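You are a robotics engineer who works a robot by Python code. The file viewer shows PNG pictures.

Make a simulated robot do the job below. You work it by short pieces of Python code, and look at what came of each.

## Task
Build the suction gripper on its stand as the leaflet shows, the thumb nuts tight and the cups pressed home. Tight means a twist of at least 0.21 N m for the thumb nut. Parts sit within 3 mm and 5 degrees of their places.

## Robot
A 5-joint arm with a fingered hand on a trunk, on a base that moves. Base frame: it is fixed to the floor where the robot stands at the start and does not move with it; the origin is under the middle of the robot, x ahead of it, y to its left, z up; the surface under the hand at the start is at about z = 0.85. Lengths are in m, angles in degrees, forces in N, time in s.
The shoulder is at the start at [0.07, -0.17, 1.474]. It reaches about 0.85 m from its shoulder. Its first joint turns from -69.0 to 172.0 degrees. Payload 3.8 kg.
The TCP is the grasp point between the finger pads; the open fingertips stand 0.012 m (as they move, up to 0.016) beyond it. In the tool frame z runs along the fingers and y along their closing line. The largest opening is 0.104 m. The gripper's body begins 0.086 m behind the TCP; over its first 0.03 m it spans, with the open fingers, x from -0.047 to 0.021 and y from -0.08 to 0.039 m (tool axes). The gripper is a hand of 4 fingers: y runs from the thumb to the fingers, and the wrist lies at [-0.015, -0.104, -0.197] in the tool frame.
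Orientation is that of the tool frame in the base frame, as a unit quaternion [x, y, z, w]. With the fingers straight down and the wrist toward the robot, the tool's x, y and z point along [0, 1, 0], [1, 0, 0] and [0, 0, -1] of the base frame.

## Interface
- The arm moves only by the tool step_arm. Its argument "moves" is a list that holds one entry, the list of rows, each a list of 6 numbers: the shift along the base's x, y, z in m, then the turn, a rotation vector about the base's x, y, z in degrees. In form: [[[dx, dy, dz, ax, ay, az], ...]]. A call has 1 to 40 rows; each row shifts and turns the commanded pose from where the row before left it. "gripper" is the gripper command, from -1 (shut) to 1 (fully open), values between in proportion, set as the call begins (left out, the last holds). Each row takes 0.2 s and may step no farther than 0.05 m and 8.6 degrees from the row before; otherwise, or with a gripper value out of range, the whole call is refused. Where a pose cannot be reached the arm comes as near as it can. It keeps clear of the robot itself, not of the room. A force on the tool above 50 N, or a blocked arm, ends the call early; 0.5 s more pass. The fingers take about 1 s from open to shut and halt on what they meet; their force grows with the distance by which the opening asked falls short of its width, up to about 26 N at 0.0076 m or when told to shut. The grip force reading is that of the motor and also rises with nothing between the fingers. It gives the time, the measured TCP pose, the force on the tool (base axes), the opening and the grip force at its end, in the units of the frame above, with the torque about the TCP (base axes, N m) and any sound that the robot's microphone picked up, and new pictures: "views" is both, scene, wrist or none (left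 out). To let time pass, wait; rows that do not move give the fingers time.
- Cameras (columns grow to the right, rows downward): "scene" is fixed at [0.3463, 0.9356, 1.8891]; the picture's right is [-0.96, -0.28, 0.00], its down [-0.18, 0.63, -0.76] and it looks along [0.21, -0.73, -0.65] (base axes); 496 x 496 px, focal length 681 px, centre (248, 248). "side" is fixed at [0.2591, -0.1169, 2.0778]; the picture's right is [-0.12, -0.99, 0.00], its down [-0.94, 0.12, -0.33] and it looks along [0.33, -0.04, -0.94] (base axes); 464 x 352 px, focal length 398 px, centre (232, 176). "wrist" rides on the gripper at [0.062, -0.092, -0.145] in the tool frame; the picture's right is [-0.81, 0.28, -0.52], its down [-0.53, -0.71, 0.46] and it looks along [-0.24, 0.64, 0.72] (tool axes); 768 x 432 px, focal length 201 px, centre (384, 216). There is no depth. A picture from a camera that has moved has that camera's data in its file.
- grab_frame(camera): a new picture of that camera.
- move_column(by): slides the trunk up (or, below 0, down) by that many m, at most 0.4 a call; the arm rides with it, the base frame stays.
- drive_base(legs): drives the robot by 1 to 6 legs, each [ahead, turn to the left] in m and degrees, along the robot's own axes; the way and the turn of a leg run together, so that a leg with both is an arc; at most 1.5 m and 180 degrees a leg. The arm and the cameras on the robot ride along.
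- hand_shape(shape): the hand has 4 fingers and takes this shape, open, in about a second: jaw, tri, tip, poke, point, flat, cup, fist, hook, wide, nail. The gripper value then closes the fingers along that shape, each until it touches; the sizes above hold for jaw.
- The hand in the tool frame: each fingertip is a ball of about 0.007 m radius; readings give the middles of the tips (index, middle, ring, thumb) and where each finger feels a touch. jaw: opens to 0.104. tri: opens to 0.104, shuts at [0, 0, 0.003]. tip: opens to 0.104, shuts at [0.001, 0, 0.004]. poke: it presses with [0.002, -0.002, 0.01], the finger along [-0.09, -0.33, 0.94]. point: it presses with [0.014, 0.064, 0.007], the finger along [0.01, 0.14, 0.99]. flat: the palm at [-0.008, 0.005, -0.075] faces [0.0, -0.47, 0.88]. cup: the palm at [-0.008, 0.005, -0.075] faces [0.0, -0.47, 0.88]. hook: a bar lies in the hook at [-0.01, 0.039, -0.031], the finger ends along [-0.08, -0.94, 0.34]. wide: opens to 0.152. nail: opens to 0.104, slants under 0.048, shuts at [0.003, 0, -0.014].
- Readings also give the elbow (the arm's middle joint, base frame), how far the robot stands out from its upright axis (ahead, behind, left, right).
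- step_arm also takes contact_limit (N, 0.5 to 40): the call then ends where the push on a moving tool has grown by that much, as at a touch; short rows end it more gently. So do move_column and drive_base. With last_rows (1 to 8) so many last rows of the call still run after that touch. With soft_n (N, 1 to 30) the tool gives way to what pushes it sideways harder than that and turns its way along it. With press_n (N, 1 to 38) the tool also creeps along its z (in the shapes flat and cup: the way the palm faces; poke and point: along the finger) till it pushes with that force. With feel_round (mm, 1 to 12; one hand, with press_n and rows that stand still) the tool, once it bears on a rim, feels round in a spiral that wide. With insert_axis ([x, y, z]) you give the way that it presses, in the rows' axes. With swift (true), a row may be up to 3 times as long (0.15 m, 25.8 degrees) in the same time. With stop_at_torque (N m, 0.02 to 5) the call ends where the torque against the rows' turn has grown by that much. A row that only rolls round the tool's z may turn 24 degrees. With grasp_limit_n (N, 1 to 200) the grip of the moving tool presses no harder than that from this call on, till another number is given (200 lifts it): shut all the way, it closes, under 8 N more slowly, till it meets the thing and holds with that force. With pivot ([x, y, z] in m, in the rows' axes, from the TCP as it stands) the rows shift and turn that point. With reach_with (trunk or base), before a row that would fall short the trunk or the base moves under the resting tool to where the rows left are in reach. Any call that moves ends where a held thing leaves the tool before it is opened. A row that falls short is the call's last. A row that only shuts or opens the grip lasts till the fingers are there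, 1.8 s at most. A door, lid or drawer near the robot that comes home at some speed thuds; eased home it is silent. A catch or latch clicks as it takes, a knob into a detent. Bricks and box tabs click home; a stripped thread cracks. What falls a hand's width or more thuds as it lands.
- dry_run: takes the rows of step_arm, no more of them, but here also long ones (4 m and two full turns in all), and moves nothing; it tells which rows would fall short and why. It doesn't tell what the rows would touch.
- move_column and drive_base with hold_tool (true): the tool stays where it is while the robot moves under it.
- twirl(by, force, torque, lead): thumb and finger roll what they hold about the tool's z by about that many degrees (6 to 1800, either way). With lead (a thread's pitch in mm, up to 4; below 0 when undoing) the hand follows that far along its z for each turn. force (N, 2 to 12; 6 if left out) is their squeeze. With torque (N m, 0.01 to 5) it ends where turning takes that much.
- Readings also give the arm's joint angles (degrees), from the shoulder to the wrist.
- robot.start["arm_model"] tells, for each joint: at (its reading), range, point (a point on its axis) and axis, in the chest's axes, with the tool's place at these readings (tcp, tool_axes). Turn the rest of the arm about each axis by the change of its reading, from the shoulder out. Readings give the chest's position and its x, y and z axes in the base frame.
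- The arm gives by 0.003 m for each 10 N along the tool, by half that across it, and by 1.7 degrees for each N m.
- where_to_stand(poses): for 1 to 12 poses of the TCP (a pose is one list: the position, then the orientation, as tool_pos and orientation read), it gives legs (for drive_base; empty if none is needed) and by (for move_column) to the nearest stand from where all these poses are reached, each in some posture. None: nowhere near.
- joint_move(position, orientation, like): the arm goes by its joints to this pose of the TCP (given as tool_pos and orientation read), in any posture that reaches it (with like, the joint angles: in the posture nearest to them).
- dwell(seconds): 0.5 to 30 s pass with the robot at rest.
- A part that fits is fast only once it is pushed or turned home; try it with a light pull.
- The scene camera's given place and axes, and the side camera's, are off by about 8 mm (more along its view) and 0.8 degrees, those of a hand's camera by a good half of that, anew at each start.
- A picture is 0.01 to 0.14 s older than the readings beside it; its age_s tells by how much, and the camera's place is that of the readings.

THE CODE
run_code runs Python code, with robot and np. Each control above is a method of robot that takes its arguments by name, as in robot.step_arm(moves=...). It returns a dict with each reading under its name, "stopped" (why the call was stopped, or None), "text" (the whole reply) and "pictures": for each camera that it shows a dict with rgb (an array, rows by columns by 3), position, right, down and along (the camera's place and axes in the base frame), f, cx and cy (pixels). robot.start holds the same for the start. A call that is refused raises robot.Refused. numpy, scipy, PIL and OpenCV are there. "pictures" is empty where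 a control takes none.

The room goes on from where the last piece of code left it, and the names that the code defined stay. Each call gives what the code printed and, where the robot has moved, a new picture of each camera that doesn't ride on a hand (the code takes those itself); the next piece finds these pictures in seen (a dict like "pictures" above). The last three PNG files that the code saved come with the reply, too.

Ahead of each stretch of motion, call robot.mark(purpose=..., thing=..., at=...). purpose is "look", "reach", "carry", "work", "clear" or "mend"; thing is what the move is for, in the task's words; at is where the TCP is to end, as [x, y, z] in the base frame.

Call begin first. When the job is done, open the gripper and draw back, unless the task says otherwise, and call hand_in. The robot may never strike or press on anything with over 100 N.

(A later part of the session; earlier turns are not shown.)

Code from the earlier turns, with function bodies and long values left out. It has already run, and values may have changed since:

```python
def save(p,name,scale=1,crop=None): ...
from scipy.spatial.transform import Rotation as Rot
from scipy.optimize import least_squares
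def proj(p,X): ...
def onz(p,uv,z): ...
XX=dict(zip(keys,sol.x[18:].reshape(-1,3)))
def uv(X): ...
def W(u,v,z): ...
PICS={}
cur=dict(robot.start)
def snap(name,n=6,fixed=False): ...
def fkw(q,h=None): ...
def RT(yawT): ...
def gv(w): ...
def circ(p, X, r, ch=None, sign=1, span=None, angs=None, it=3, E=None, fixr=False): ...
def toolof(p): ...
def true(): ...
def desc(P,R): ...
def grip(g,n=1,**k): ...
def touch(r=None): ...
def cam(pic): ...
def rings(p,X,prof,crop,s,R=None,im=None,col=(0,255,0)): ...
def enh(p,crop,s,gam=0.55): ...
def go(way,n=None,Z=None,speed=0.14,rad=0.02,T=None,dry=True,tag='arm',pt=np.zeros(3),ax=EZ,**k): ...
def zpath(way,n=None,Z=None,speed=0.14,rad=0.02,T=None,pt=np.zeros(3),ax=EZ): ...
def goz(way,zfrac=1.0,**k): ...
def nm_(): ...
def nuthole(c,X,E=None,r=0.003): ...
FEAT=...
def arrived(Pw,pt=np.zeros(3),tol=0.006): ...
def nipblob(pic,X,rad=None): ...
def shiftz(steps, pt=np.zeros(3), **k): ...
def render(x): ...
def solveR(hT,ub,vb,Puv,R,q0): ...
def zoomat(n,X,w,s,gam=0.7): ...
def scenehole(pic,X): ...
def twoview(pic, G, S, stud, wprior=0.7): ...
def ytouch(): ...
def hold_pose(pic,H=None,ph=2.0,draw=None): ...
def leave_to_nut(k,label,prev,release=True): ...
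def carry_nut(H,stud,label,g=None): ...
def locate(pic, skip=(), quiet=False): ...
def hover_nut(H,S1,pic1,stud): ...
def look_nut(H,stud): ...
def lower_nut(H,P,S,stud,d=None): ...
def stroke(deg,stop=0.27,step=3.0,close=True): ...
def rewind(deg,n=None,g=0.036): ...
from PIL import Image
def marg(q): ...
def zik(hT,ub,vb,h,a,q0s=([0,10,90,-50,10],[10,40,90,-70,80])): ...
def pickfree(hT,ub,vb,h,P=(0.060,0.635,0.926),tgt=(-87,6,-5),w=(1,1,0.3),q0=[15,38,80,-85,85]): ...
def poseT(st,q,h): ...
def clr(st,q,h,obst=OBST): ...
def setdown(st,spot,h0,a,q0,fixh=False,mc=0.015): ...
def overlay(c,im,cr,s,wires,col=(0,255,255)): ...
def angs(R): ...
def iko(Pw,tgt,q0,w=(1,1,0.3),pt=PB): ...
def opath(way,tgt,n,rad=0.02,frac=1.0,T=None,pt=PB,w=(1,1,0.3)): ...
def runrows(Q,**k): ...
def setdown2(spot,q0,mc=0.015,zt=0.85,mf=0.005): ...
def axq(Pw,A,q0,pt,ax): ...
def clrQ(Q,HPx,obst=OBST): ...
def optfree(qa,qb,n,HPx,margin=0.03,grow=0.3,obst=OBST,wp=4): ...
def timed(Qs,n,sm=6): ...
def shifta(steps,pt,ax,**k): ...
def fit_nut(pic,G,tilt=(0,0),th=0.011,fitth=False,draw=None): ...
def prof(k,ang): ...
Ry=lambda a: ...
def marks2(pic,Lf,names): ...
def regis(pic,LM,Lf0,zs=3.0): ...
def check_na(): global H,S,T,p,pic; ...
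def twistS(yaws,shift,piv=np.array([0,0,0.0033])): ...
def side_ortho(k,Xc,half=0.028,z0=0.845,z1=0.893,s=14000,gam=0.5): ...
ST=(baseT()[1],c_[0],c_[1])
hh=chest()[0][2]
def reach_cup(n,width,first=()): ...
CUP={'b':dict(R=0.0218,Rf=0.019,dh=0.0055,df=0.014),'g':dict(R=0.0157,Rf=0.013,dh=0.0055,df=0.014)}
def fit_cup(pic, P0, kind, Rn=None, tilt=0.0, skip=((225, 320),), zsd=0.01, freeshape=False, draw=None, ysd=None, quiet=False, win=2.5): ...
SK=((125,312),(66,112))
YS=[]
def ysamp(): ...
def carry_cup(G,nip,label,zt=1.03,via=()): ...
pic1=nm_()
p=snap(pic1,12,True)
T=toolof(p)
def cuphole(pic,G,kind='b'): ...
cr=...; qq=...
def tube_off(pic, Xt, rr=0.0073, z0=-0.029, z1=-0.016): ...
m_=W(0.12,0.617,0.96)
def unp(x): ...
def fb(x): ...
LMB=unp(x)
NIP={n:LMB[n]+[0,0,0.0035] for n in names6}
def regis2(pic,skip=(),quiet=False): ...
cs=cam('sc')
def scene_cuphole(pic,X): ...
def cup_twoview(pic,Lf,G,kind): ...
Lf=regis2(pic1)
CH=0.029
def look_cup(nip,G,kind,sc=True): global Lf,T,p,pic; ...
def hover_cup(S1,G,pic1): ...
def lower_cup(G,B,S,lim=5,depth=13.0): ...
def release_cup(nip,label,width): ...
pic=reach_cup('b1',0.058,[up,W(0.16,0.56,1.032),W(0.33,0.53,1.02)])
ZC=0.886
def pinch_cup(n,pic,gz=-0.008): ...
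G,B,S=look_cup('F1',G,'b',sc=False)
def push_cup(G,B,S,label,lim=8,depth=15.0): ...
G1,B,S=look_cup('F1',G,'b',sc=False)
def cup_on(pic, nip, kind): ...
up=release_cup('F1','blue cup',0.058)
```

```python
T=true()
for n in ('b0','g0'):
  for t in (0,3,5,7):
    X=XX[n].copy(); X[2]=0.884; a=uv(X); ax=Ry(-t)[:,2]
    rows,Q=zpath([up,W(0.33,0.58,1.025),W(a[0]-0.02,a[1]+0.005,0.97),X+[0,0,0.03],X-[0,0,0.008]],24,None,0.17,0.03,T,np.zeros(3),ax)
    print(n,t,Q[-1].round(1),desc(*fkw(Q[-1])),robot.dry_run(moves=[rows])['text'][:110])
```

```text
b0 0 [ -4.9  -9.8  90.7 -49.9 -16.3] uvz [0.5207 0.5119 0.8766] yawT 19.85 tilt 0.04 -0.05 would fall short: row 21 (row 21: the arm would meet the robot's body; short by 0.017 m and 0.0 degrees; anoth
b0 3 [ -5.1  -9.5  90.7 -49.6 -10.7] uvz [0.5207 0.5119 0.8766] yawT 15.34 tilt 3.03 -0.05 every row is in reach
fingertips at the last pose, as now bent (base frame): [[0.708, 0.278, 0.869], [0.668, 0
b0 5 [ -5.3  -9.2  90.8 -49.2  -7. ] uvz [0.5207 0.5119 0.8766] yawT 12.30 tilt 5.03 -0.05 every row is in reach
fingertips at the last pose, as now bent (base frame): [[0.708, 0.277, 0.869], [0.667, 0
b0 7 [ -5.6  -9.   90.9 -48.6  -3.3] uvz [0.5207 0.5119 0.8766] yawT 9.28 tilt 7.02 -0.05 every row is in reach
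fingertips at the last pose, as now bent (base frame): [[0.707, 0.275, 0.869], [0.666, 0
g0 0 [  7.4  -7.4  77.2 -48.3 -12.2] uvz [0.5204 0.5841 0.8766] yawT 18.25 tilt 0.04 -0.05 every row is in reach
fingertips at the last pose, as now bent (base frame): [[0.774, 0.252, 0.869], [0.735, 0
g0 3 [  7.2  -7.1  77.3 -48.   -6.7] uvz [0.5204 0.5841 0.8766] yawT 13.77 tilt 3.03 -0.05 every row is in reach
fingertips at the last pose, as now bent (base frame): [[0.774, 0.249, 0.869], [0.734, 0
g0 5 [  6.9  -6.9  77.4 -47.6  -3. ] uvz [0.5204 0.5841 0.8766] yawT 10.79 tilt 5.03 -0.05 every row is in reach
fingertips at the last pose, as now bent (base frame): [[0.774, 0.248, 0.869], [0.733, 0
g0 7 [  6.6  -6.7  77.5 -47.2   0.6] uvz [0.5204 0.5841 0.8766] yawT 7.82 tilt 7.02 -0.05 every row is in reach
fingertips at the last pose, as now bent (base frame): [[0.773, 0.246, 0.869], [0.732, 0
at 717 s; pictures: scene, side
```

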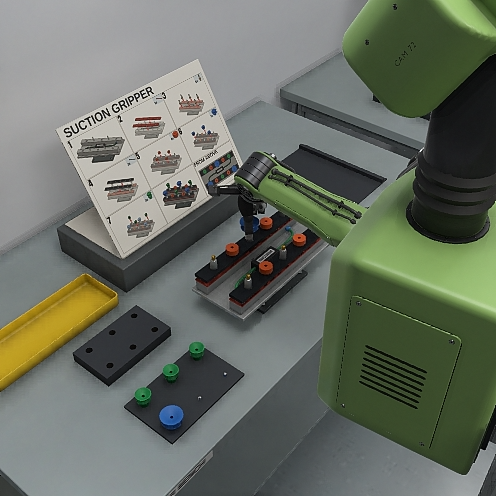

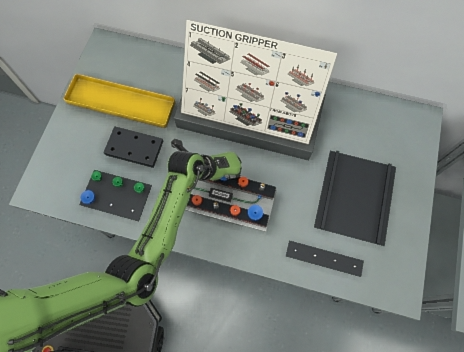

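```python
RC=[np.eye(3)]; A_=lambda:RC[0][:,2]
def cuphole(pic,G,kind='b'):
    p=PICS[pic]; c=cam(pic); Pt,Rt=toolof(p); X=Pt+Rt@(G+A_()*CUP[kind]['dh'])
    for _ in range(3): X,rr,e=circ(c,X,0.0026,ch=[0,1,1],span=0.0022,E=(Rt@RC[0])[:,:2].T)
    return proj(c,X)[0],Rt.T@(X-Pt),rr,e
def reach_cup(n,width,first=()):
    X=XX[n].copy(); X[2]=0.884; robot.mark(purpose='reach',thing=('blue' if n[0]=='b' else 'green')+' cup',at=list(map(float,X-[0,0,0.006])))
    a=uv(X); hov=X+[0,0,0.030]; rel=true()[1]@np.array([0,0,1.])
    go(list(first)+[W(a[0]-0.02,a[1]+0.005,0.97),hov],speed=0.17,rad=0.03,gripper=gv(width),ax=A_()); arrived(hov,tol=0.008)
    pic=nm_(); p=snap(pic,10,True); print(pic,desc(*toolof(p)),cur['fingertips']); return pic
def pinch_cup(n,pic,deep=0.0115,lim=10):
    X=XX[n].copy(); X[2]=ZC; P,R=fit_cup(pic,X,n[0],zsd=1e-5,skip=((225,320),) if n[0]=='b' else ((235,320),),draw='c.png'); dh=CUP[n[0]]['dh']
    G0=np.array([0.0003,-0.0003,0.0035])-deep*A_()
    goz([P+[0,0,0.016],P],zfrac=0.5,n=4,T=toolof(PICS[pic]),pt=G0,rad=0.008,ax=A_()); arrived(P,G0,0.005)
    grip(-1,3,grasp_limit_n=lim); YS.clear(); y=ysamp()
    k=nm_(); p=snap(k,8); T=toolof(p); G=T[1].T@(P-T[0]); q,Gh,rr,e=cuphole(k,G,n[0]); G=Gh-dh*A_()
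    o=T[1].T@(cam(k)['position']-T[0]); d=Gh-o; Gy=o+d*(y-o[1])/d[1]-dh*A_()
    P3,R3=fit_cup(k,T[0]+T[1]@G,n[0],zsd=0.003,tilt=0.3,skip=SK,draw='b.png')
    print('  lip in tool: by height',(G*1000).round(2),'by touch',(Gy*1000).round(2),'by size',(T[1].T@(P3-T[0])*1000).round(2),'px',q.round(2))
    return 0.35*G+0.35*Gy+0.3*T[1].T@(P3-T[0])
def carry_cup(G,nip,label,zt=1.03,via=(),dz=0.045):
    X=NIP[nip]; robot.mark(purpose='carry',thing=label,at=list(map(float,X+[0,0,0.011])))
    yw=zik(*ST,hh,FEAT[nip]+[0,0,0.04])[1]; top=X-RT(yw)[:,0]*0.018+[0,0,dz]; T=true(); t0=T[0]+T[1]@G; a=uv(t0); b=uv(top)
    way=[t0+[0,0,0.045],W(max(0.31,a[0]-0.12),a[1]+(b[1]-a[1])*0.3,zt+0.006),*via,W(b[0]+0.03,b[1]-(b[1]-a[1])*0.06,zt+0.008),top]
    go(way,speed=0.17,rad=0.025,pt=G,T=T,ax=A_()); touch(); arrived(top,G); print('  y by touch %.2f'%(ysamp()*1000))
def hover_cup(S1,G,pic1):
    goz([S1+[0,0,0.012],S1+[0,0,0.004]],zfrac=0.7,n=5,rad=0.004,T=toolof(PICS[pic1]),pt=G+CH*A_(),ax=A_()); touch(); print('  y by touch %.2f'%(ysamp()*1000))
def look_cup(nip,G,kind,sc=False):
    global pic,p,T,Lf
    pic=nm_(); p=snap(pic,12,True); T=toolof(p); Lf=regis2(pic,skip=(nip,)); S=Lf(NIP[nip]); q,Gh,rr,e=cuphole(pic,G,kind)
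    Gn=Gh-CUP[kind]['dh']*A_(); B=T[0]+T[1]@(Gn+CH*A_()); print('  hole px',q.round(2),'r %.2f e %.2f'%(rr*1000,e),'lip in tool',(Gn*1000).round(2),'neck - nipple top',(uv(B-S)*1000).round(2),'lean',np.degrees(uv(T[1]@A_())[:2]).round(1))
    if sc:
        try:
            G2=cup_twoview(pic,Lf,Gn,kind); B2=T[0]+T[1]@(G2+CH*A_()); print('  two views: neck - nipple top',(uv(B2-S)*1000).round(2))
        except ValueError: print('  hole hidden in scene')
    X=NIP[nip]; qq=proj(cs,X)[0]; cr=(int(qq[0])-20,int(qq[1])-26,int(qq[0])+20,int(qq[1])+14); a=enh(p['sc'],cr,18,0.7)
    a=rings(cs,X+(T[0]+T[1]@Gn-S),[(CUP[kind]['R'],0)],cr,18,im=a)
    cr2=(345,215,425,295); Image.fromarray(np.hstack([a,enh(p,cr2,9,0.7)])).save('a.png')
    return Gn,B,S
def push_cup(G,B,S,label,lim=8,depth=15.0):
    d=uv(S-B)*1000; print('  correct',d.round(2))
    r=shifta([(d[0]*0.7,d[1]*0.7,-0.3),(d[0],d[1],-0.8),(d[0],d[1],-1.6)]+[(d[0],d[1],z) for z in np.linspace(-3,d[2]-depth,8)],G+CH*A_(),A_(),contact_limit=lim); touch(); return r
RC[0]=Ry(-6)
pic=reach_cup('b0',0.058,[up,W(0.33,0.58,1.025)])
G=pinch_cup('b0',pic); print(G)
carry_cup(G,'N0','blue cup')
pic1=nm_(); p=snap(pic1,12,True); T=toolof(p); print(pic1,desc(*T),YS); Lf=regis2(pic1); print(cuphole(pic1,G)); save(p,'c.png',1.5)
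qq=proj(cs,NIP['N0'])[0]; cr=(int(qq[0])-24,int(qq[1])-30,int(qq[0])+24,int(qq[1])+18); Image.fromarray(enh(p['sc'],cr,16,0.7)).save('a.png')
```

```text
arm t=720.4 uvz [0.5218 0.5105 0.9096] yawT 11.75 tilt 5.89 0.24 F [0.4, 0.4, 0.6] w 0.058 ff 0.0 q [ -6.3 -10.   98.4 -55.5  -6.8] chest 1.4598 
p159 uvz [0.5233 0.51   0.9092] yawT 11.75 tilt 5.97 0.38 [[-0.0004, 0.0345, 0.0049], [-0.0085, -0.0036, -0.0472], [-0.025, -0.0071, -0.0562], [-0.0001, -0.0365, 0.0025]]
  cup p159 uvz [0.5232 0.5092 0.886 ] in tool [-2.39 -0.99 23.12] axis in tool -6.0 -0.4 shape [21.01 19.    6.4   2.45] res 0.07
arm t=721.5 uvz [0.5205 0.5122 0.8793] yawT 11.31 tilt 5.89 -0.51 F [-0.2, 0.7, -0.9] w 0.058 ff 0.0 q [ -5.4  -9.2  91.8 -50.5  -5.5] chest 1.4598 
grip t=723.5 uvz [0.5207 0.5123 0.8792] yawT 11.31 tilt 5.89 -0.51 F [0.5, -1.1, 0.3] w 0.0342 ff 10.0 q [ -5.4  -9.2  91.8 -50.4  -5.5] chest 1.4598 
   >> mean force: [-0.03, 0.11, 0.13]
   tips [[0.0001, 0.0219, 0.0048], [-0.0079, -0.0031, -0.0546], [-0.025, -0.0074, -0.063], [0.0004, -0.027, 0.003]] {'touch': [[0.0005, 0.0179, 0.0033], None, None, [0.0003, -0.0225, 0.0022]]}
  cup p160 uvz [0.5236 0.5082 0.888 ] in tool [ 2.05 -2.29 -7.9 ] axis in tool -5.9 0.5 shape [21.   19.    6.4   2.53] res 0.04
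  lip in tool: by height [ 1.2  -1.03 -6.  ] by touch [ 1.82 -1.9  -7.42] by size [ 2.05 -2.29 -7.9 ] px [385.95 256.44]
[ 0.0017 -0.0017 -0.0071]
arm t=727.0 uvz [0.2162 0.5599 1.0186] yawT -50.02 tilt 6.13 0.11 F [1.1, 0.4, -0.1] w 0.034 ff 9.7 q [ -1.4  30.5 108.9 -84.4  66.7] chest 1.4598 
   touch [[-0.0001, 0.0183, 0.0033], None, None, [0.0, -0.0204, 0.0017]] {}
  y by touch -1.52
p161 uvz [0.2164 0.5597 1.0196] yawT -49.98 tilt 6.17 0.06 [(-0.0023, -0.00255), (-0.0010500000000000006, -0.00255)]
  regis {'Fa': [0.07, -0.1], 'F0': [-0.16, -0.11], 'F1': [-0.23, 0.3], 'N0': [0.11, 0.22]} off [-2.17  0.95 -0.61] sd [0.26 0.56 0.71]
(array([385.947 , 256.4866]), array([ 0.001 , -0.0017, -0.0007]), np.float64(0.002484086744733266), np.float64(0.03296346228003847))
at 727 s; pictures: scene, side, b.png, c.png, a.png
```

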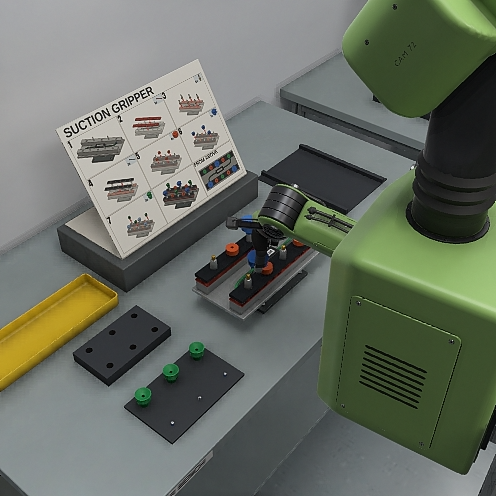

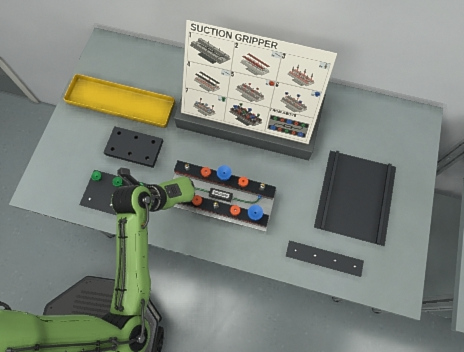

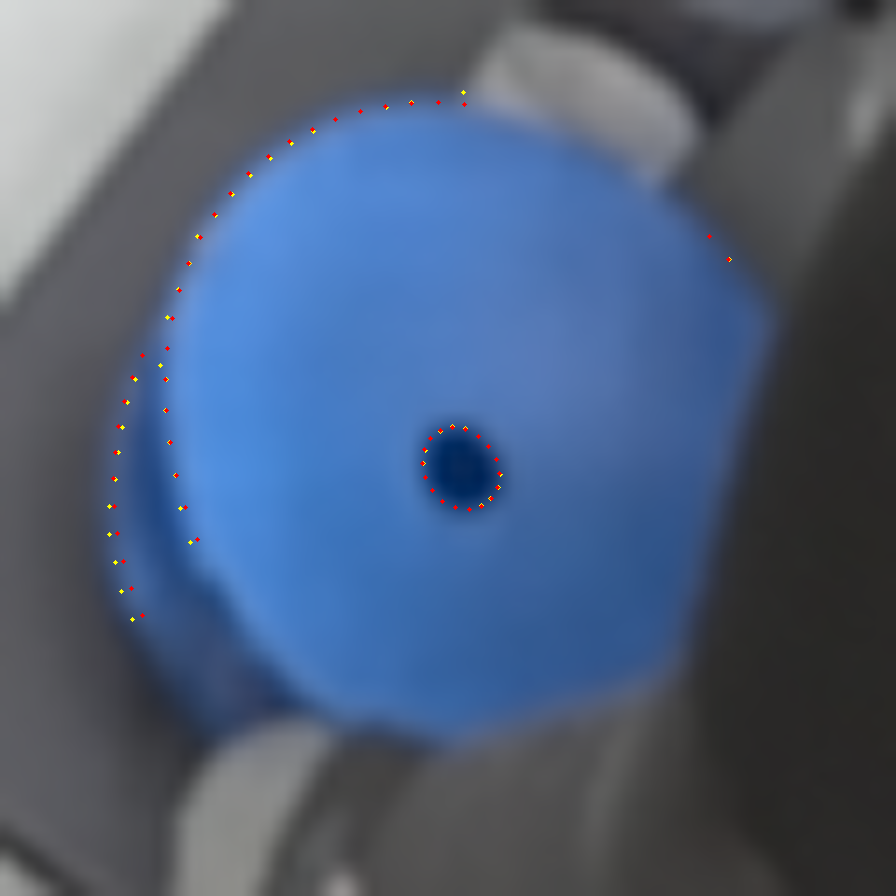

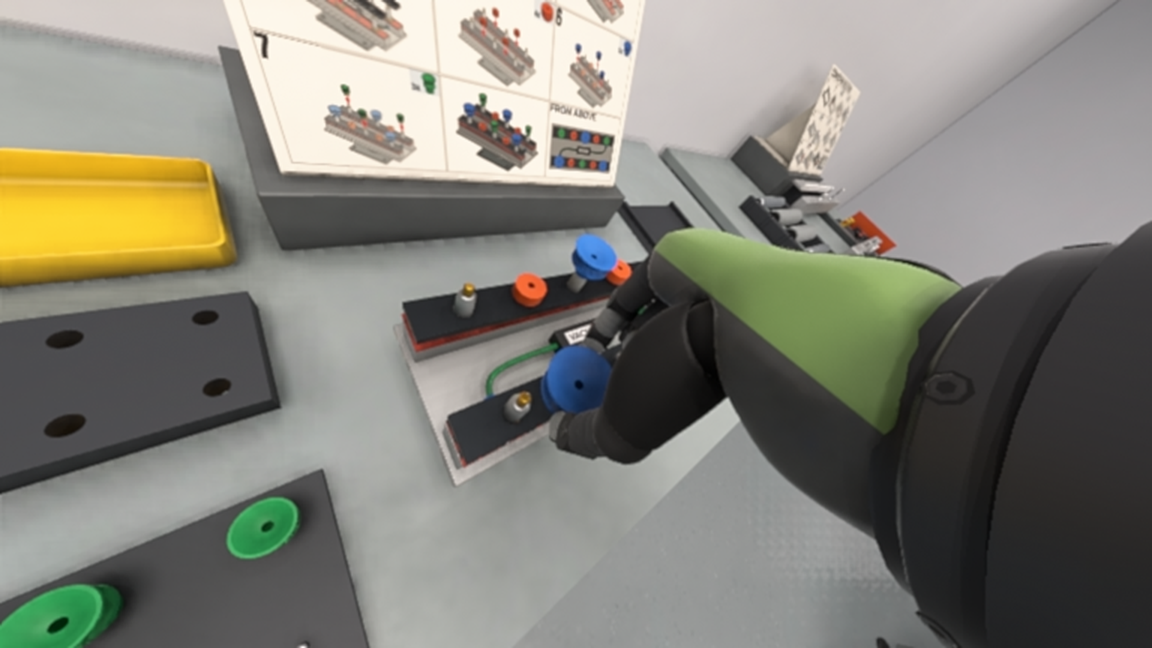

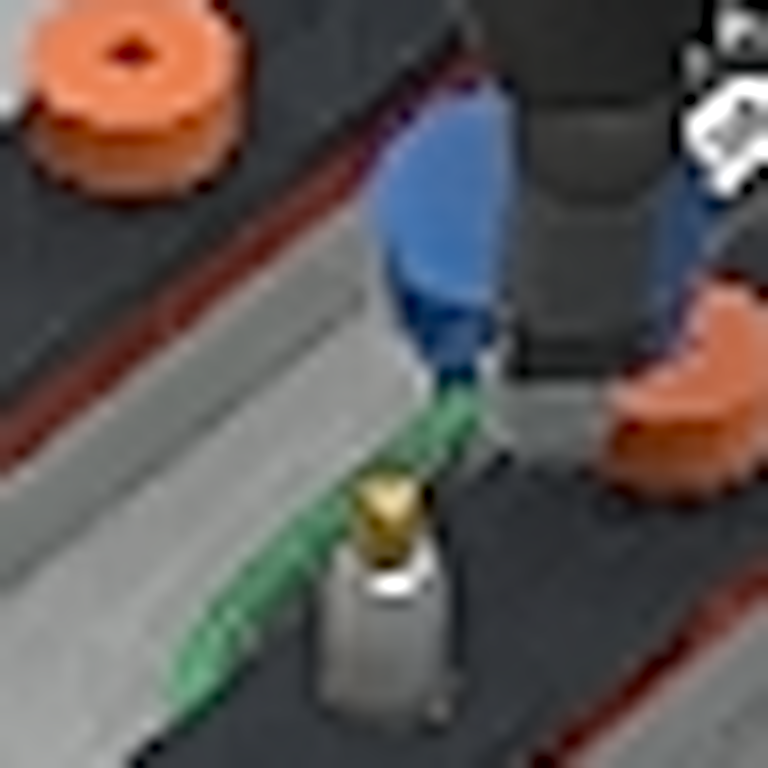

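```python
hover_cup(Lf(NIP['N0']),G,pic1); G,B,S=look_cup('N0',G,'b'); save(p,'c.png',1.5)
```

```text
arm t=728.3 uvz [0.2298 0.5738 1.0054] yawT -44.20 tilt 5.87 -0.09 F [0.4, -0.4, 0.3] w 0.034 ff 11.0 q [  0.   27.8 105.4 -79.5  60.2] chest 1.4598 
   touch [[0.0, 0.0173, 0.0021], None, None, [-0.0006, -0.0217, 0.002]] {}
  y by touch -1.63
  regis {'Fa': [0.08, -0.01], 'F0': [-0.28, 0.04]} off [-0.86  0.82 -1.84] sd [0.48 1.35 1.42]
  hole px [385.95 256.48] r 2.50 e 0.04 lip in tool [ 1.65 -1.71 -7.07] neck - nipple top [0.03 0.04 3.53] lean [ 0.1 -0.1]
at 728 s; pictures: scene, side, a.png, c.png
```

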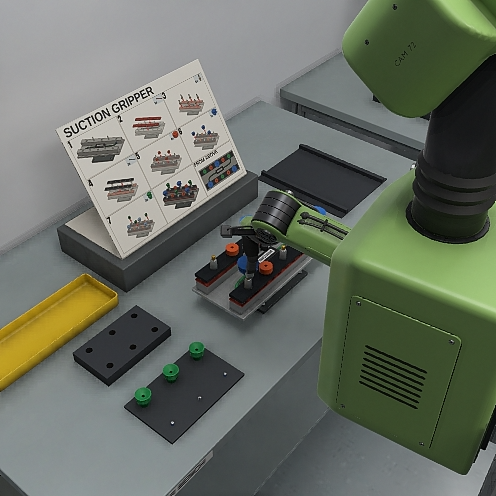

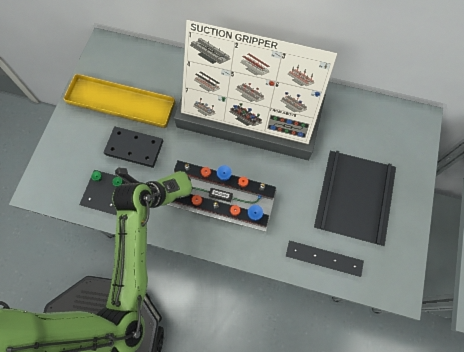

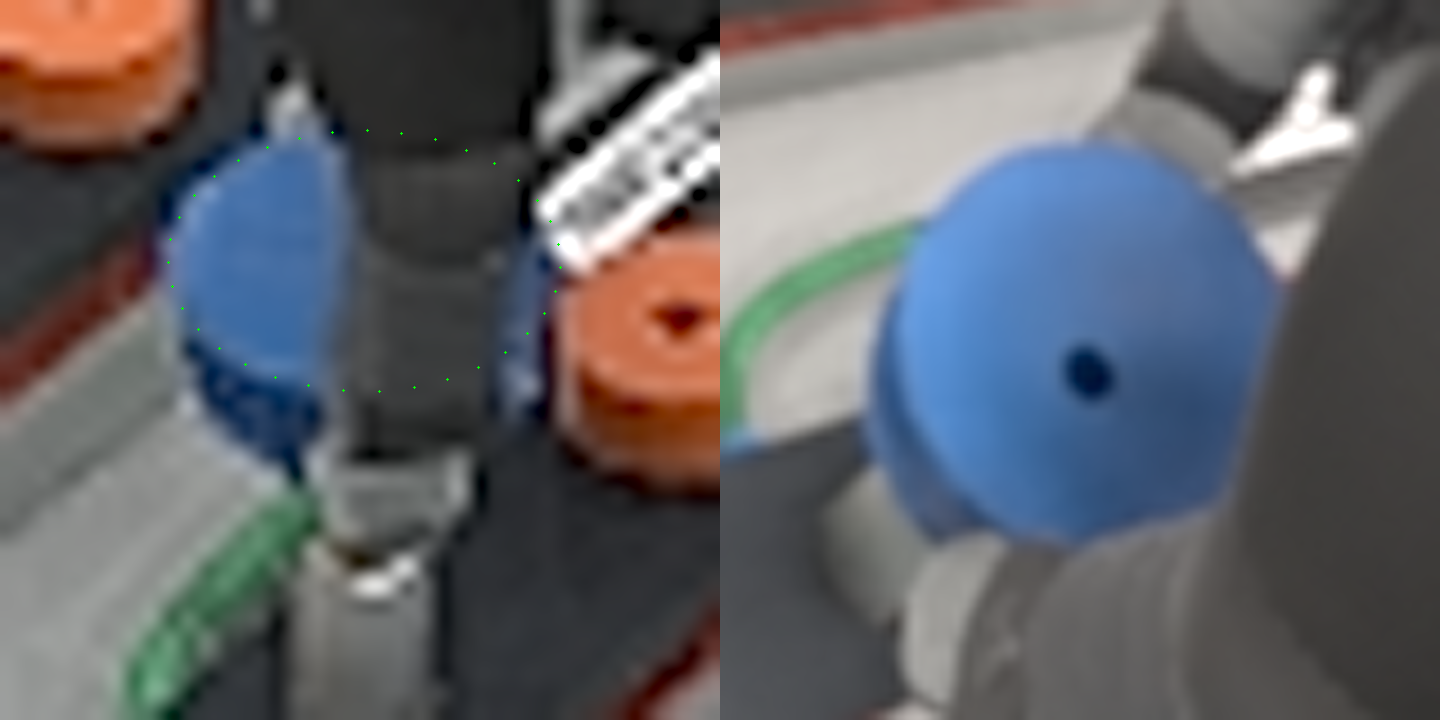

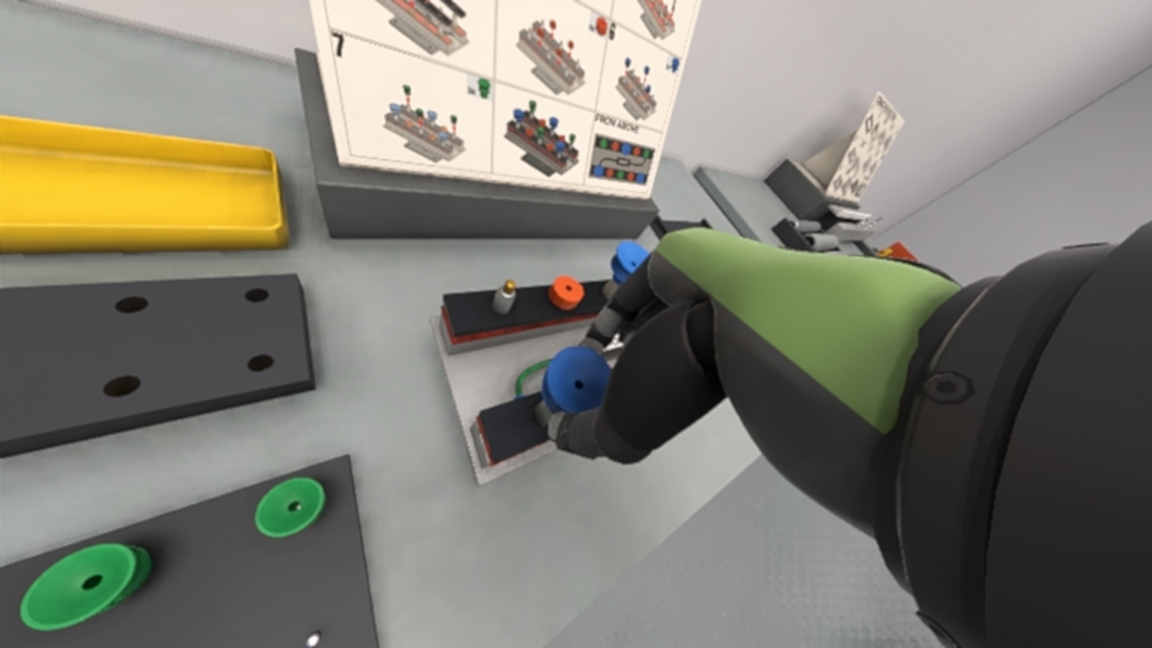

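```python
def extra_marks(k):
    c=cam(k); out={}
    for n in ('gh1','gh2'):
        X=XX[n].copy(); X[2]=ZC; P,_=fit_cup(k,X,'g',zsd=1e-5,skip=(),quiet=True,win=3.5); out[n]=proj(c,P)[0]
    X=LMB['Fan']
    for _ in range(3): X,rr,e=nuthole(c,X)
    out['Fa']=proj(c,X)[0]; out['F0']=nipblob(k,LMB['F0']); return out
L1=regis2(pic1); e1=extra_marks(pic1); e2=extra_marks(pic); c1=cam(pic1); c2=cam(pic); dz1=(L1(LMB['Fan'])-LMB['Fan'])[2]
Pm=np.array([onz(c1,e1[n],z+dz1) for n,z in (('gh1',ZC),('gh2',ZC),('Fa',LMB['Fan'][2]),('F0',LMB['F0'][2]))]); O_=np.array(list(e2.values()))
mk=lambda x,P:(P-m_)@Rot.from_rotvec(x[3:6]*1e-3).as_matrix().T+m_+x[:3]/1000
s=least_squares(lambda x:np.r_[(proj(c2,mk(x,Pm))-O_).ravel()/0.2,x[:3]/2.5,x[3:]/2],np.zeros(6)); print(s.x.round(2),(s.fun[:8]*0.2).round(2))
S2_=mk(s.x,L1(NIP['N0'])[None])[0]; print('neck - nipple',(uv(B-S2_)*1000).round(2))
```

```text
regis {'Fa': [0.07, -0.1], 'F0': [-0.16, -0.11], 'F1': [-0.23, 0.3], 'N0': [0.11, 0.22]} off [-2.17  0.95 -0.61] sd [0.26 0.56 0.71]
[ 0.26  1.56 -0.64 -1.31  0.4  -0.2 ] [-0.15  0.02  0.3  -0.13  0.08  0.01 -0.19  0.12]
neck - nipple [-0.25  0.25  3.14]
at 728 s; pictures: none, as the robot has not moved
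```

```python
r=push_cup(G,B,(S+S2_)/2,'blue cup',depth=15.5); G1,B,S=look_cup('N0',G,'b'); cup_on(pic,'N0','b')
```

```text
correct [ 0.11 -0.15 -3.34]
shift t=730.8 uvz [0.231  0.5733 0.9903] yawT -41.96 tilt 6.21 0.10 F [-1.1, -0.5, 7.0] w 0.0285 ff 10.2 q [ -0.9  27.2 102.9 -74.9  58.6] chest 1.4586 
   >> heard: snap
   touch [[0.0008, 0.0162, 0.0039], None, None, [0.0013, -0.0214, 0.0014]] {'heard': 'snap'}
  regis {'Fa': [0.05, -0.06], 'F0': [-0.17, 0.22]} off [-0.14  1.15 -0.8 ] sd [0.43 1.09 1.05]
  hole px [388.2  254.84] r 2.53 e 0.03 lip in tool [ 0.2   0.69 -7.22] neck - nipple top [ -2.32   1.47 -13.37] lean [0.  0.3]
  hole over nipple top 13.03 (home 13), off axis [0.16 0.45] r 2.47 e 0.02
at 731 s; pictures: scene, side, a.png
```

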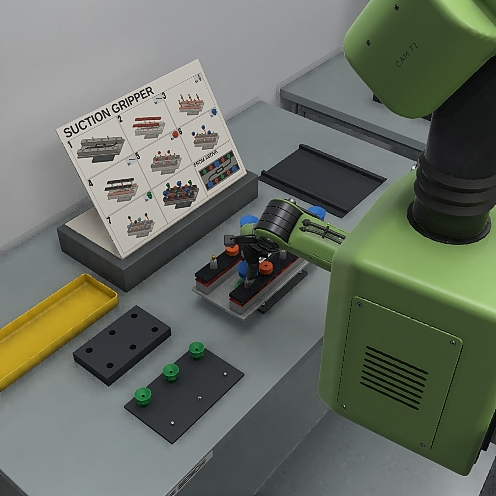

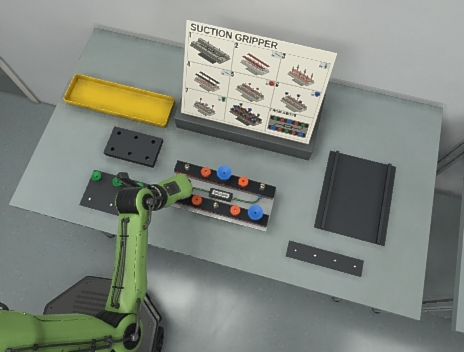

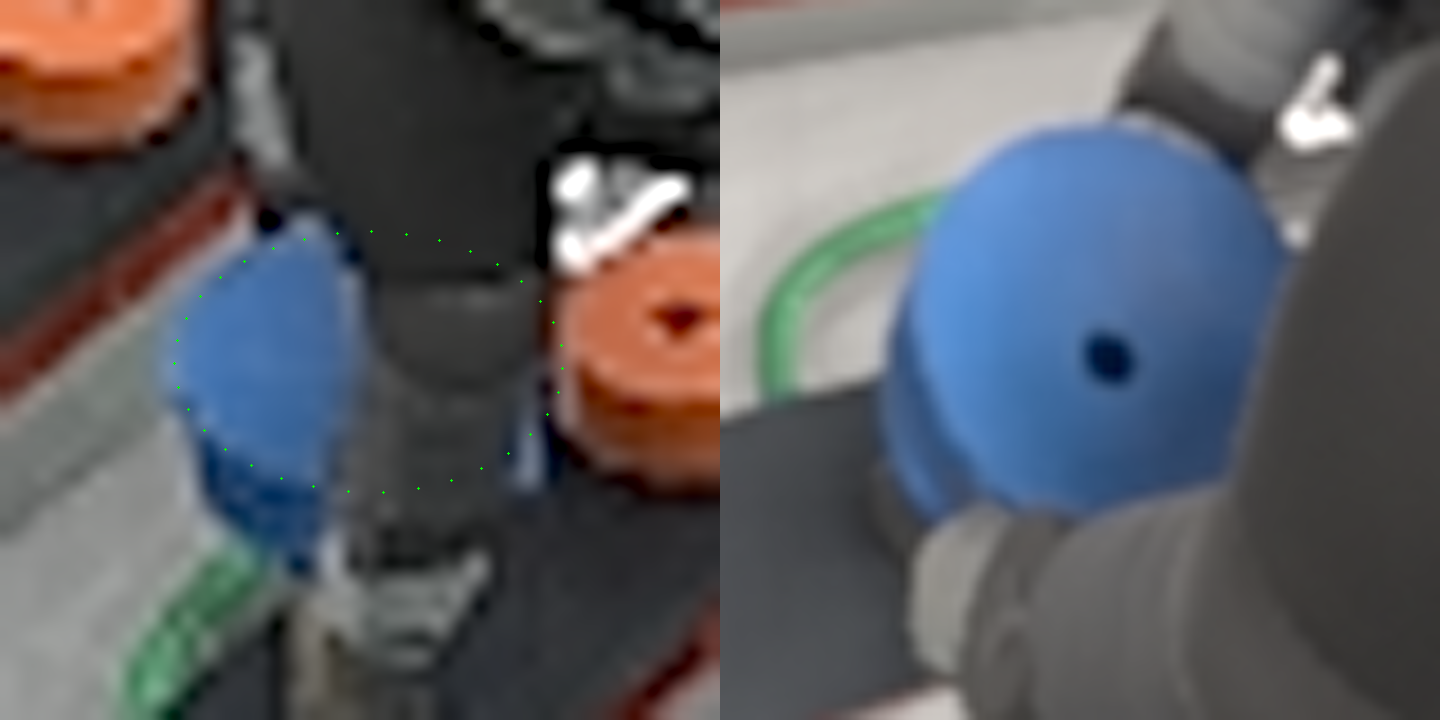

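```python
up=release_cup('N0','blue cup',0.056); RC[0]=np.eye(3)
pic=reach_cup('g2',0.046,[up,W(0.315,0.578,1.025)])
G=pinch_cup('g2',pic); print(G)
```

```text
grip t=733.9 uvz [0.2293 0.5728 0.9898] yawT -42.10 tilt 5.73 0.10 F [0.4, 0.3, 0.1] w 0.0566 ff 0.1 q [ -0.8  27.3 103.1 -75.6  58.4] chest 1.4578 
   >> mean force: [-0.29, 0.06, 0.19]
   tips [[-0.0002, 0.0349, 0.0045], [-0.0095, -0.0038, -0.0472], [-0.0247, -0.007, -0.0553], [0.0003, -0.0358, 0.0036]] {}
arm t=736.3 uvz [0.3777 0.5832 0.9107] yawT -3.02 tilt 0.02 -0.26 F [-1.0, -0.4, 1.2] w 0.0463 ff 0.2 q [  2.3   7.5  90.5 -56.6  12.7] chest 1.4578 
p164 uvz [0.3796 0.5828 0.9107] yawT -3.12 tilt 0.14 -0.13 [[0.0002, 0.0301, 0.0038], [-0.0095, -0.0038, -0.0472], [-0.0247, -0.007, -0.0553], [-0.0003, -0.0311, 0.0029]]
  cup p164 uvz [0.3791 0.5823 0.886 ] in tool [-0.55 -0.49 24.74] axis in tool -0.1 0.1 shape [14.83 13.    6.    2.45] res 0.08
arm t=737.4 uvz [0.3774 0.5832 0.8785] yawT -2.25 tilt 0.06 -0.10 F [0.3, -0.3, 0.0] w 0.0463 ff 0.1 q [  2.6   7.1  83.4 -49.6  11.8] chest 1.4578 
grip t=739.5 uvz [0.3773 0.5833 0.8786] yawT -2.25 tilt 0.00 0.00 F [-0.2, 0.6, 0.3] w 0.0249 ff 9.1 q [  2.7   7.1  83.4 -49.6  11.8] chest 1.4578 
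   >> mean force: [-0.1, 0.03, 0.03]
   tips [[-0.0001, 0.0164, 0.0039], [-0.0091, -0.0027, -0.0552], [-0.0247, -0.0049, -0.0628], [-0.0005, -0.0209, 0.0028]] {'touch': [[0.0005, 0.0134, 0.0032], None, None, [-0.0001, -0.0153, 0.0018]]}
  cup p165 uvz [0.3793 0.5807 0.8881] in tool [ 0.99 -1.52 -9.76] axis in tool -0.2 -0.2 shape [14.82 13.    6.    2.6 ] res 0.08
  lip in tool: by height [-0.02 -0.19 -7.66] by touch [ 0.53 -0.97 -8.89] by size [ 0.99 -1.52 -9.76] px [388.   255.17]
[ 0.0005 -0.0009 -0.0087]
at 740 s; pictures: scene, side, c.png, b.png
```

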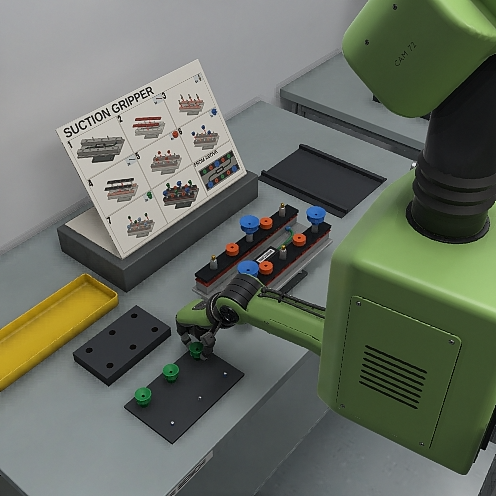

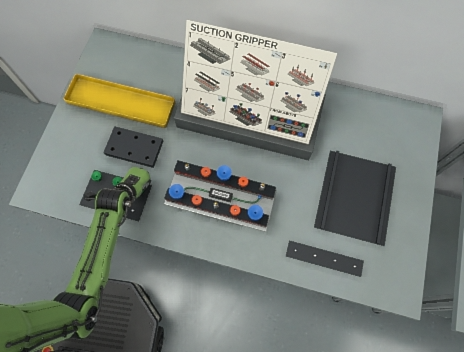

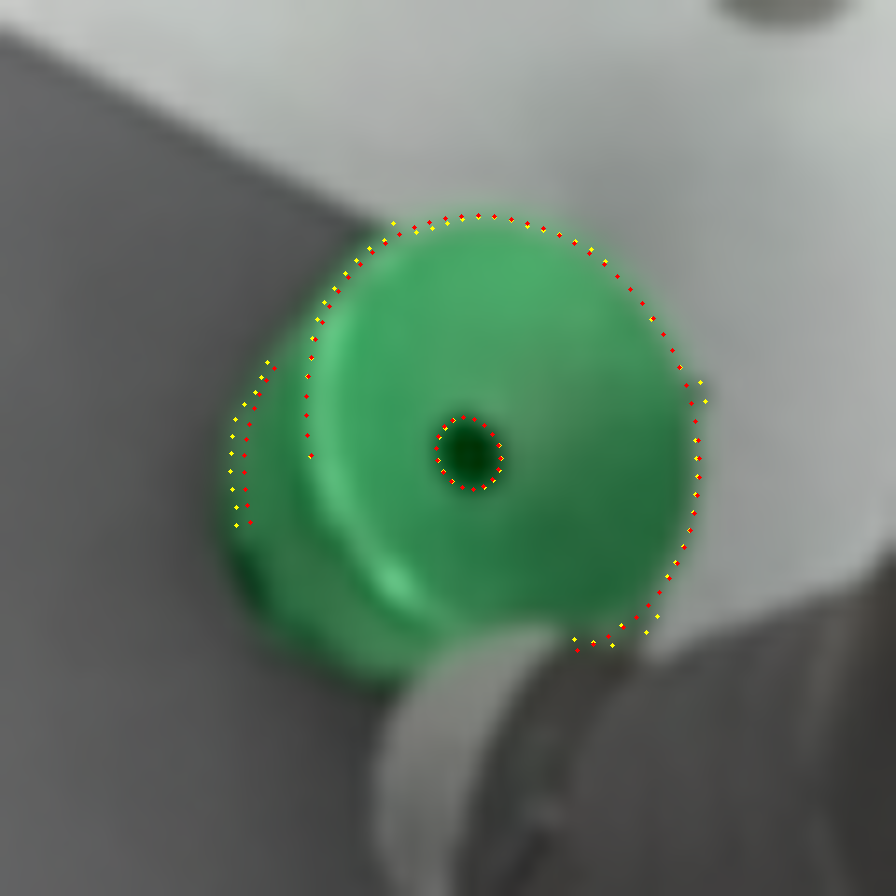

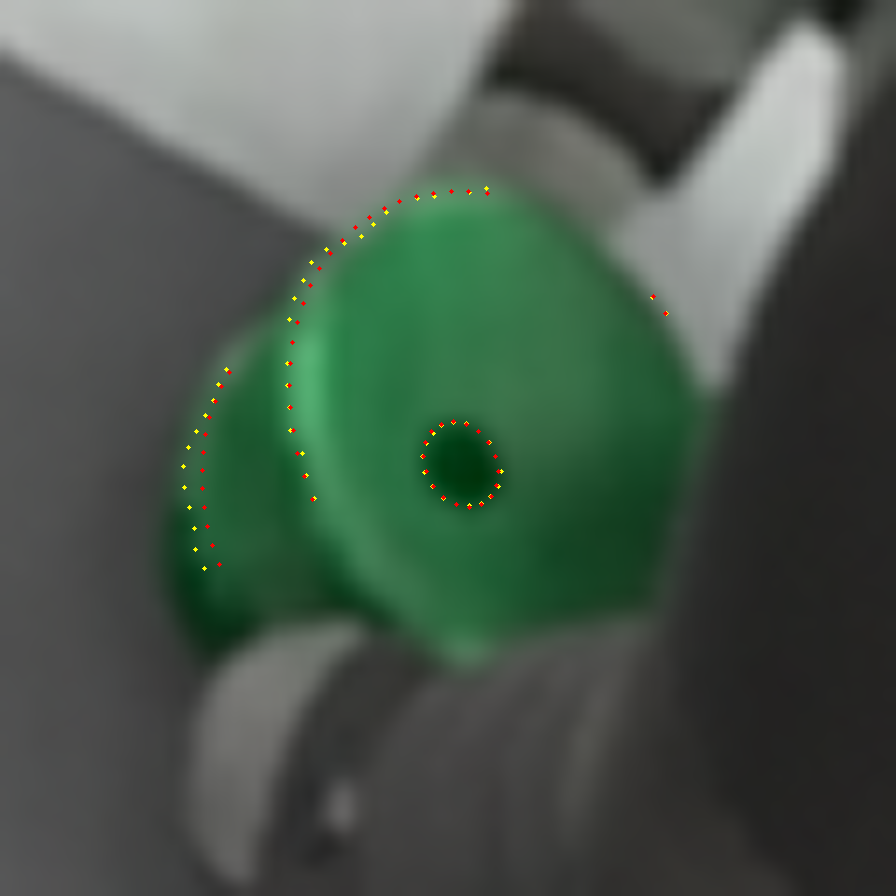

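```python
carry_cup(G,'F2','green cup',zt=1.042)
pic1=nm_(); p=snap(pic1,12,True); T=toolof(p); print(pic1,desc(*T),YS); Lf=regis2(pic1); q,Gh,rr,e=cuphole(pic1,G,'g'); print(q,Gh,rr,e); save(p,'c.png',1.5)
G=Gh-0.006*A_(); hover_cup(Lf(NIP['F2']),G,pic1); G,B,S=look_cup('F2',G,'g')
```

```text
arm t=743.4 uvz [-0.0032  0.6442  1.0148] yawT -73.61 tilt 0.11 -0.12 F [0.1, -0.9, -0.1] w 0.0227 ff 10.0 q [ 29.7  38.8  52.2 -70.5  64.7] chest 1.4578 
   touch [[0.0006, 0.0134, 0.0025], None, None, [-0.0014, -0.0153, 0.0019]] {}
  y by touch -0.98
p166 uvz [-0.0021  0.6447  1.0147] yawT -73.56 tilt 0.10 0.10 [(-0.0009499999999999995, -0.0022499999999999985), (-0.0009499999999999995, -0.0023)]
  regis {'Fb': [0.06, -0.09], 'Nb': [-0.03, 0.11], 'F2': [-0.07, 0.0]} off [-1.58  0.94 -1.15] sd [0.23 0.13 0.5 ]
[388.5085 255.3465] [-0.     -0.0008 -0.0027] 0.002386926439884757 0.022932828199096138
arm t=744.9 uvz [0.0006 0.6627 1.007 ] yawT -66.50 tilt -0.12 0.11 F [-0.4, 0.0, -0.5] w 0.0233 ff 9.8 q [ 33.   37.4  45.8 -63.2  57.5] chest 1.4578 
   touch [[0.0014, 0.0125, 0.003], None, None, [-0.0002, -0.0145, 0.0015]] {}
  y by touch -0.91
  regis {'Fb': [-0.11, 0.07], 'Nb': [0.17, 0.1], 'F1': [0.13, -0.33], 'N2': [-0.1, -0.44]} off [-1.65 -0.64 -0.74] sd [0.23 0.11 0.45]
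  hole px [387.98 254.91] r 2.44 e 0.03 lip in tool [ 0.55 -0.66 -8.72] neck - nipple top [-0.78  1.09  4.41] lean [-0.1 -0.1]
at 745 s; pictures: scene, side, c.png, a.png
```

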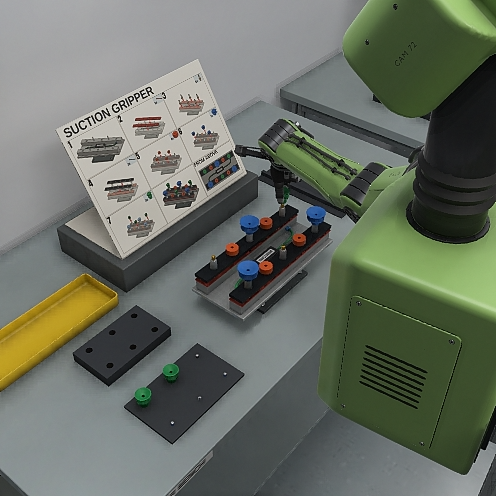

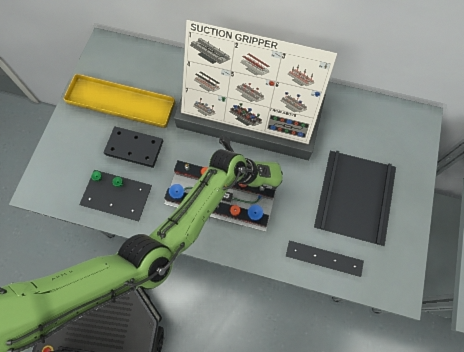

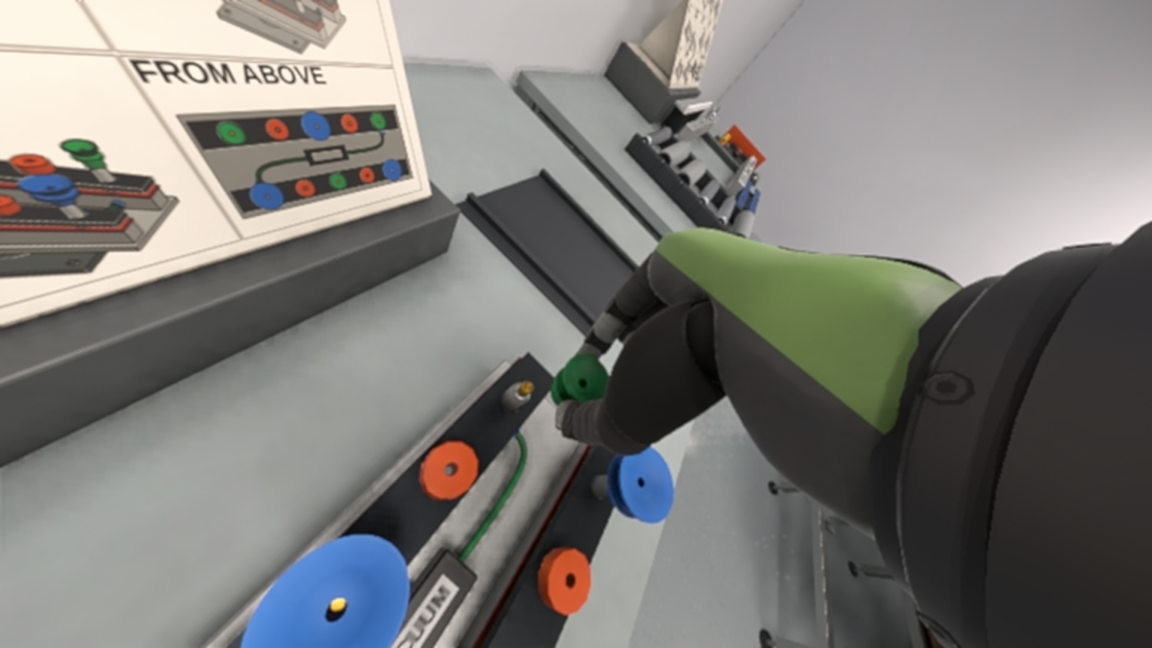

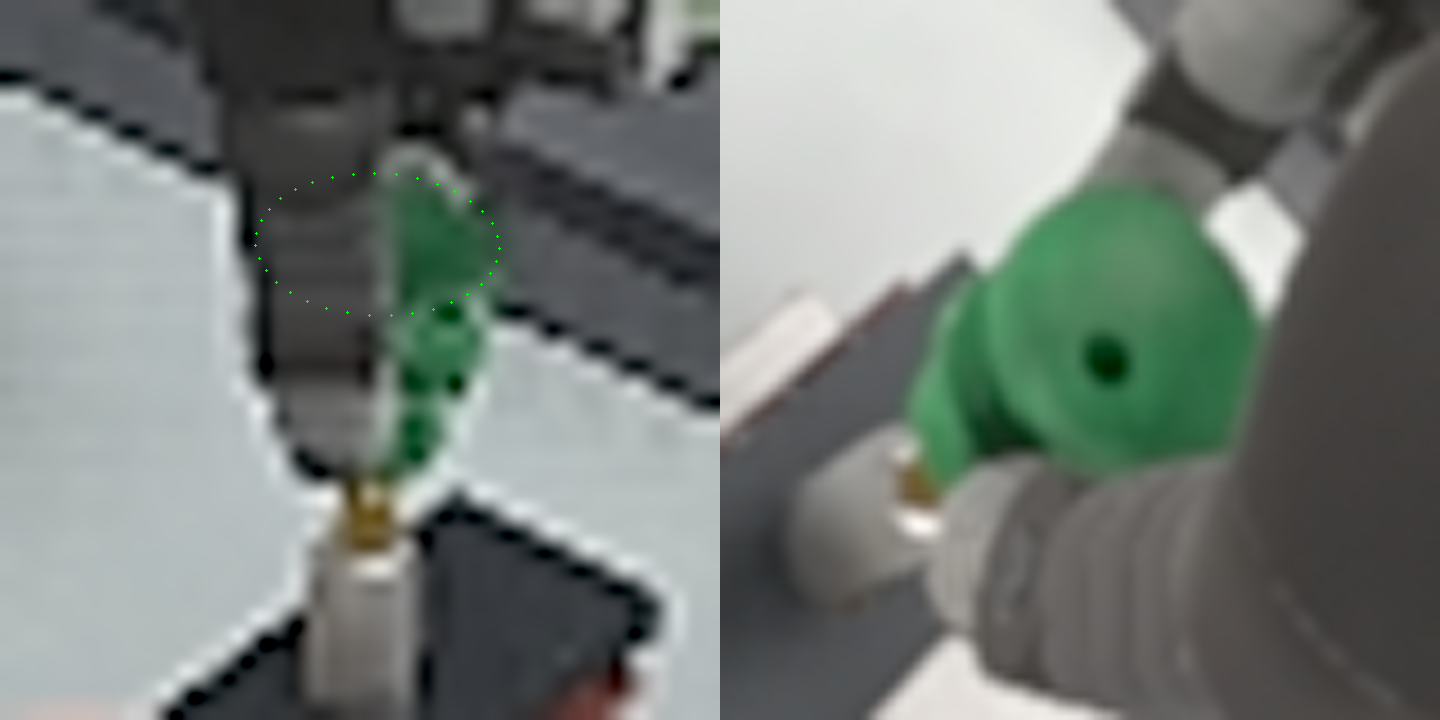

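```python
r=push_cup(G,B,S,'green cup',depth=15.5); G1,B,S=look_cup('F2',G,'g'); cup_on(pic,'F2','g')
```

```text
correct [ 0.78 -1.09 -4.41]
shift t=747.9 uvz [0.0009 0.6622 0.9915] yawT -64.32 tilt -0.23 0.11 F [-1.2, 1.4, 3.2] w 0.0163 ff 10.6 q [ 33.3  36.8  42.3 -58.8  55.7] chest 1.4597 STOP:stopped in row 11: the force on the tool changed by as much as was asked; the commanded pose now lies on the row's line, as far along as the tool got
   >> heard: snap
   touch [[0.0009, 0.0122, 0.0039], None, None, [-0.0005, -0.0158, 0.0029]] {'heard': 'snap'}
  regis {'Fb': [-0.05, 0.05], 'Nb': [0.19, 0.06], 'N2': [-0.2, -0.29]} off [-2.14  1.77 -0.86] sd [0.25 0.13 0.47]
  hole px [388.75 255.9 ] r 2.48 e 0.05 lip in tool [-0.39 -1.1  -8.72] neck - nipple top [-0.04 -0.17 -9.94] lean [-0.3  0. ]
  hole over nipple top 13.01 (home 13), off axis [ 0.03 -0.19] r 2.48 e 0.05
at 748 s; pictures: scene, side, a.png
```

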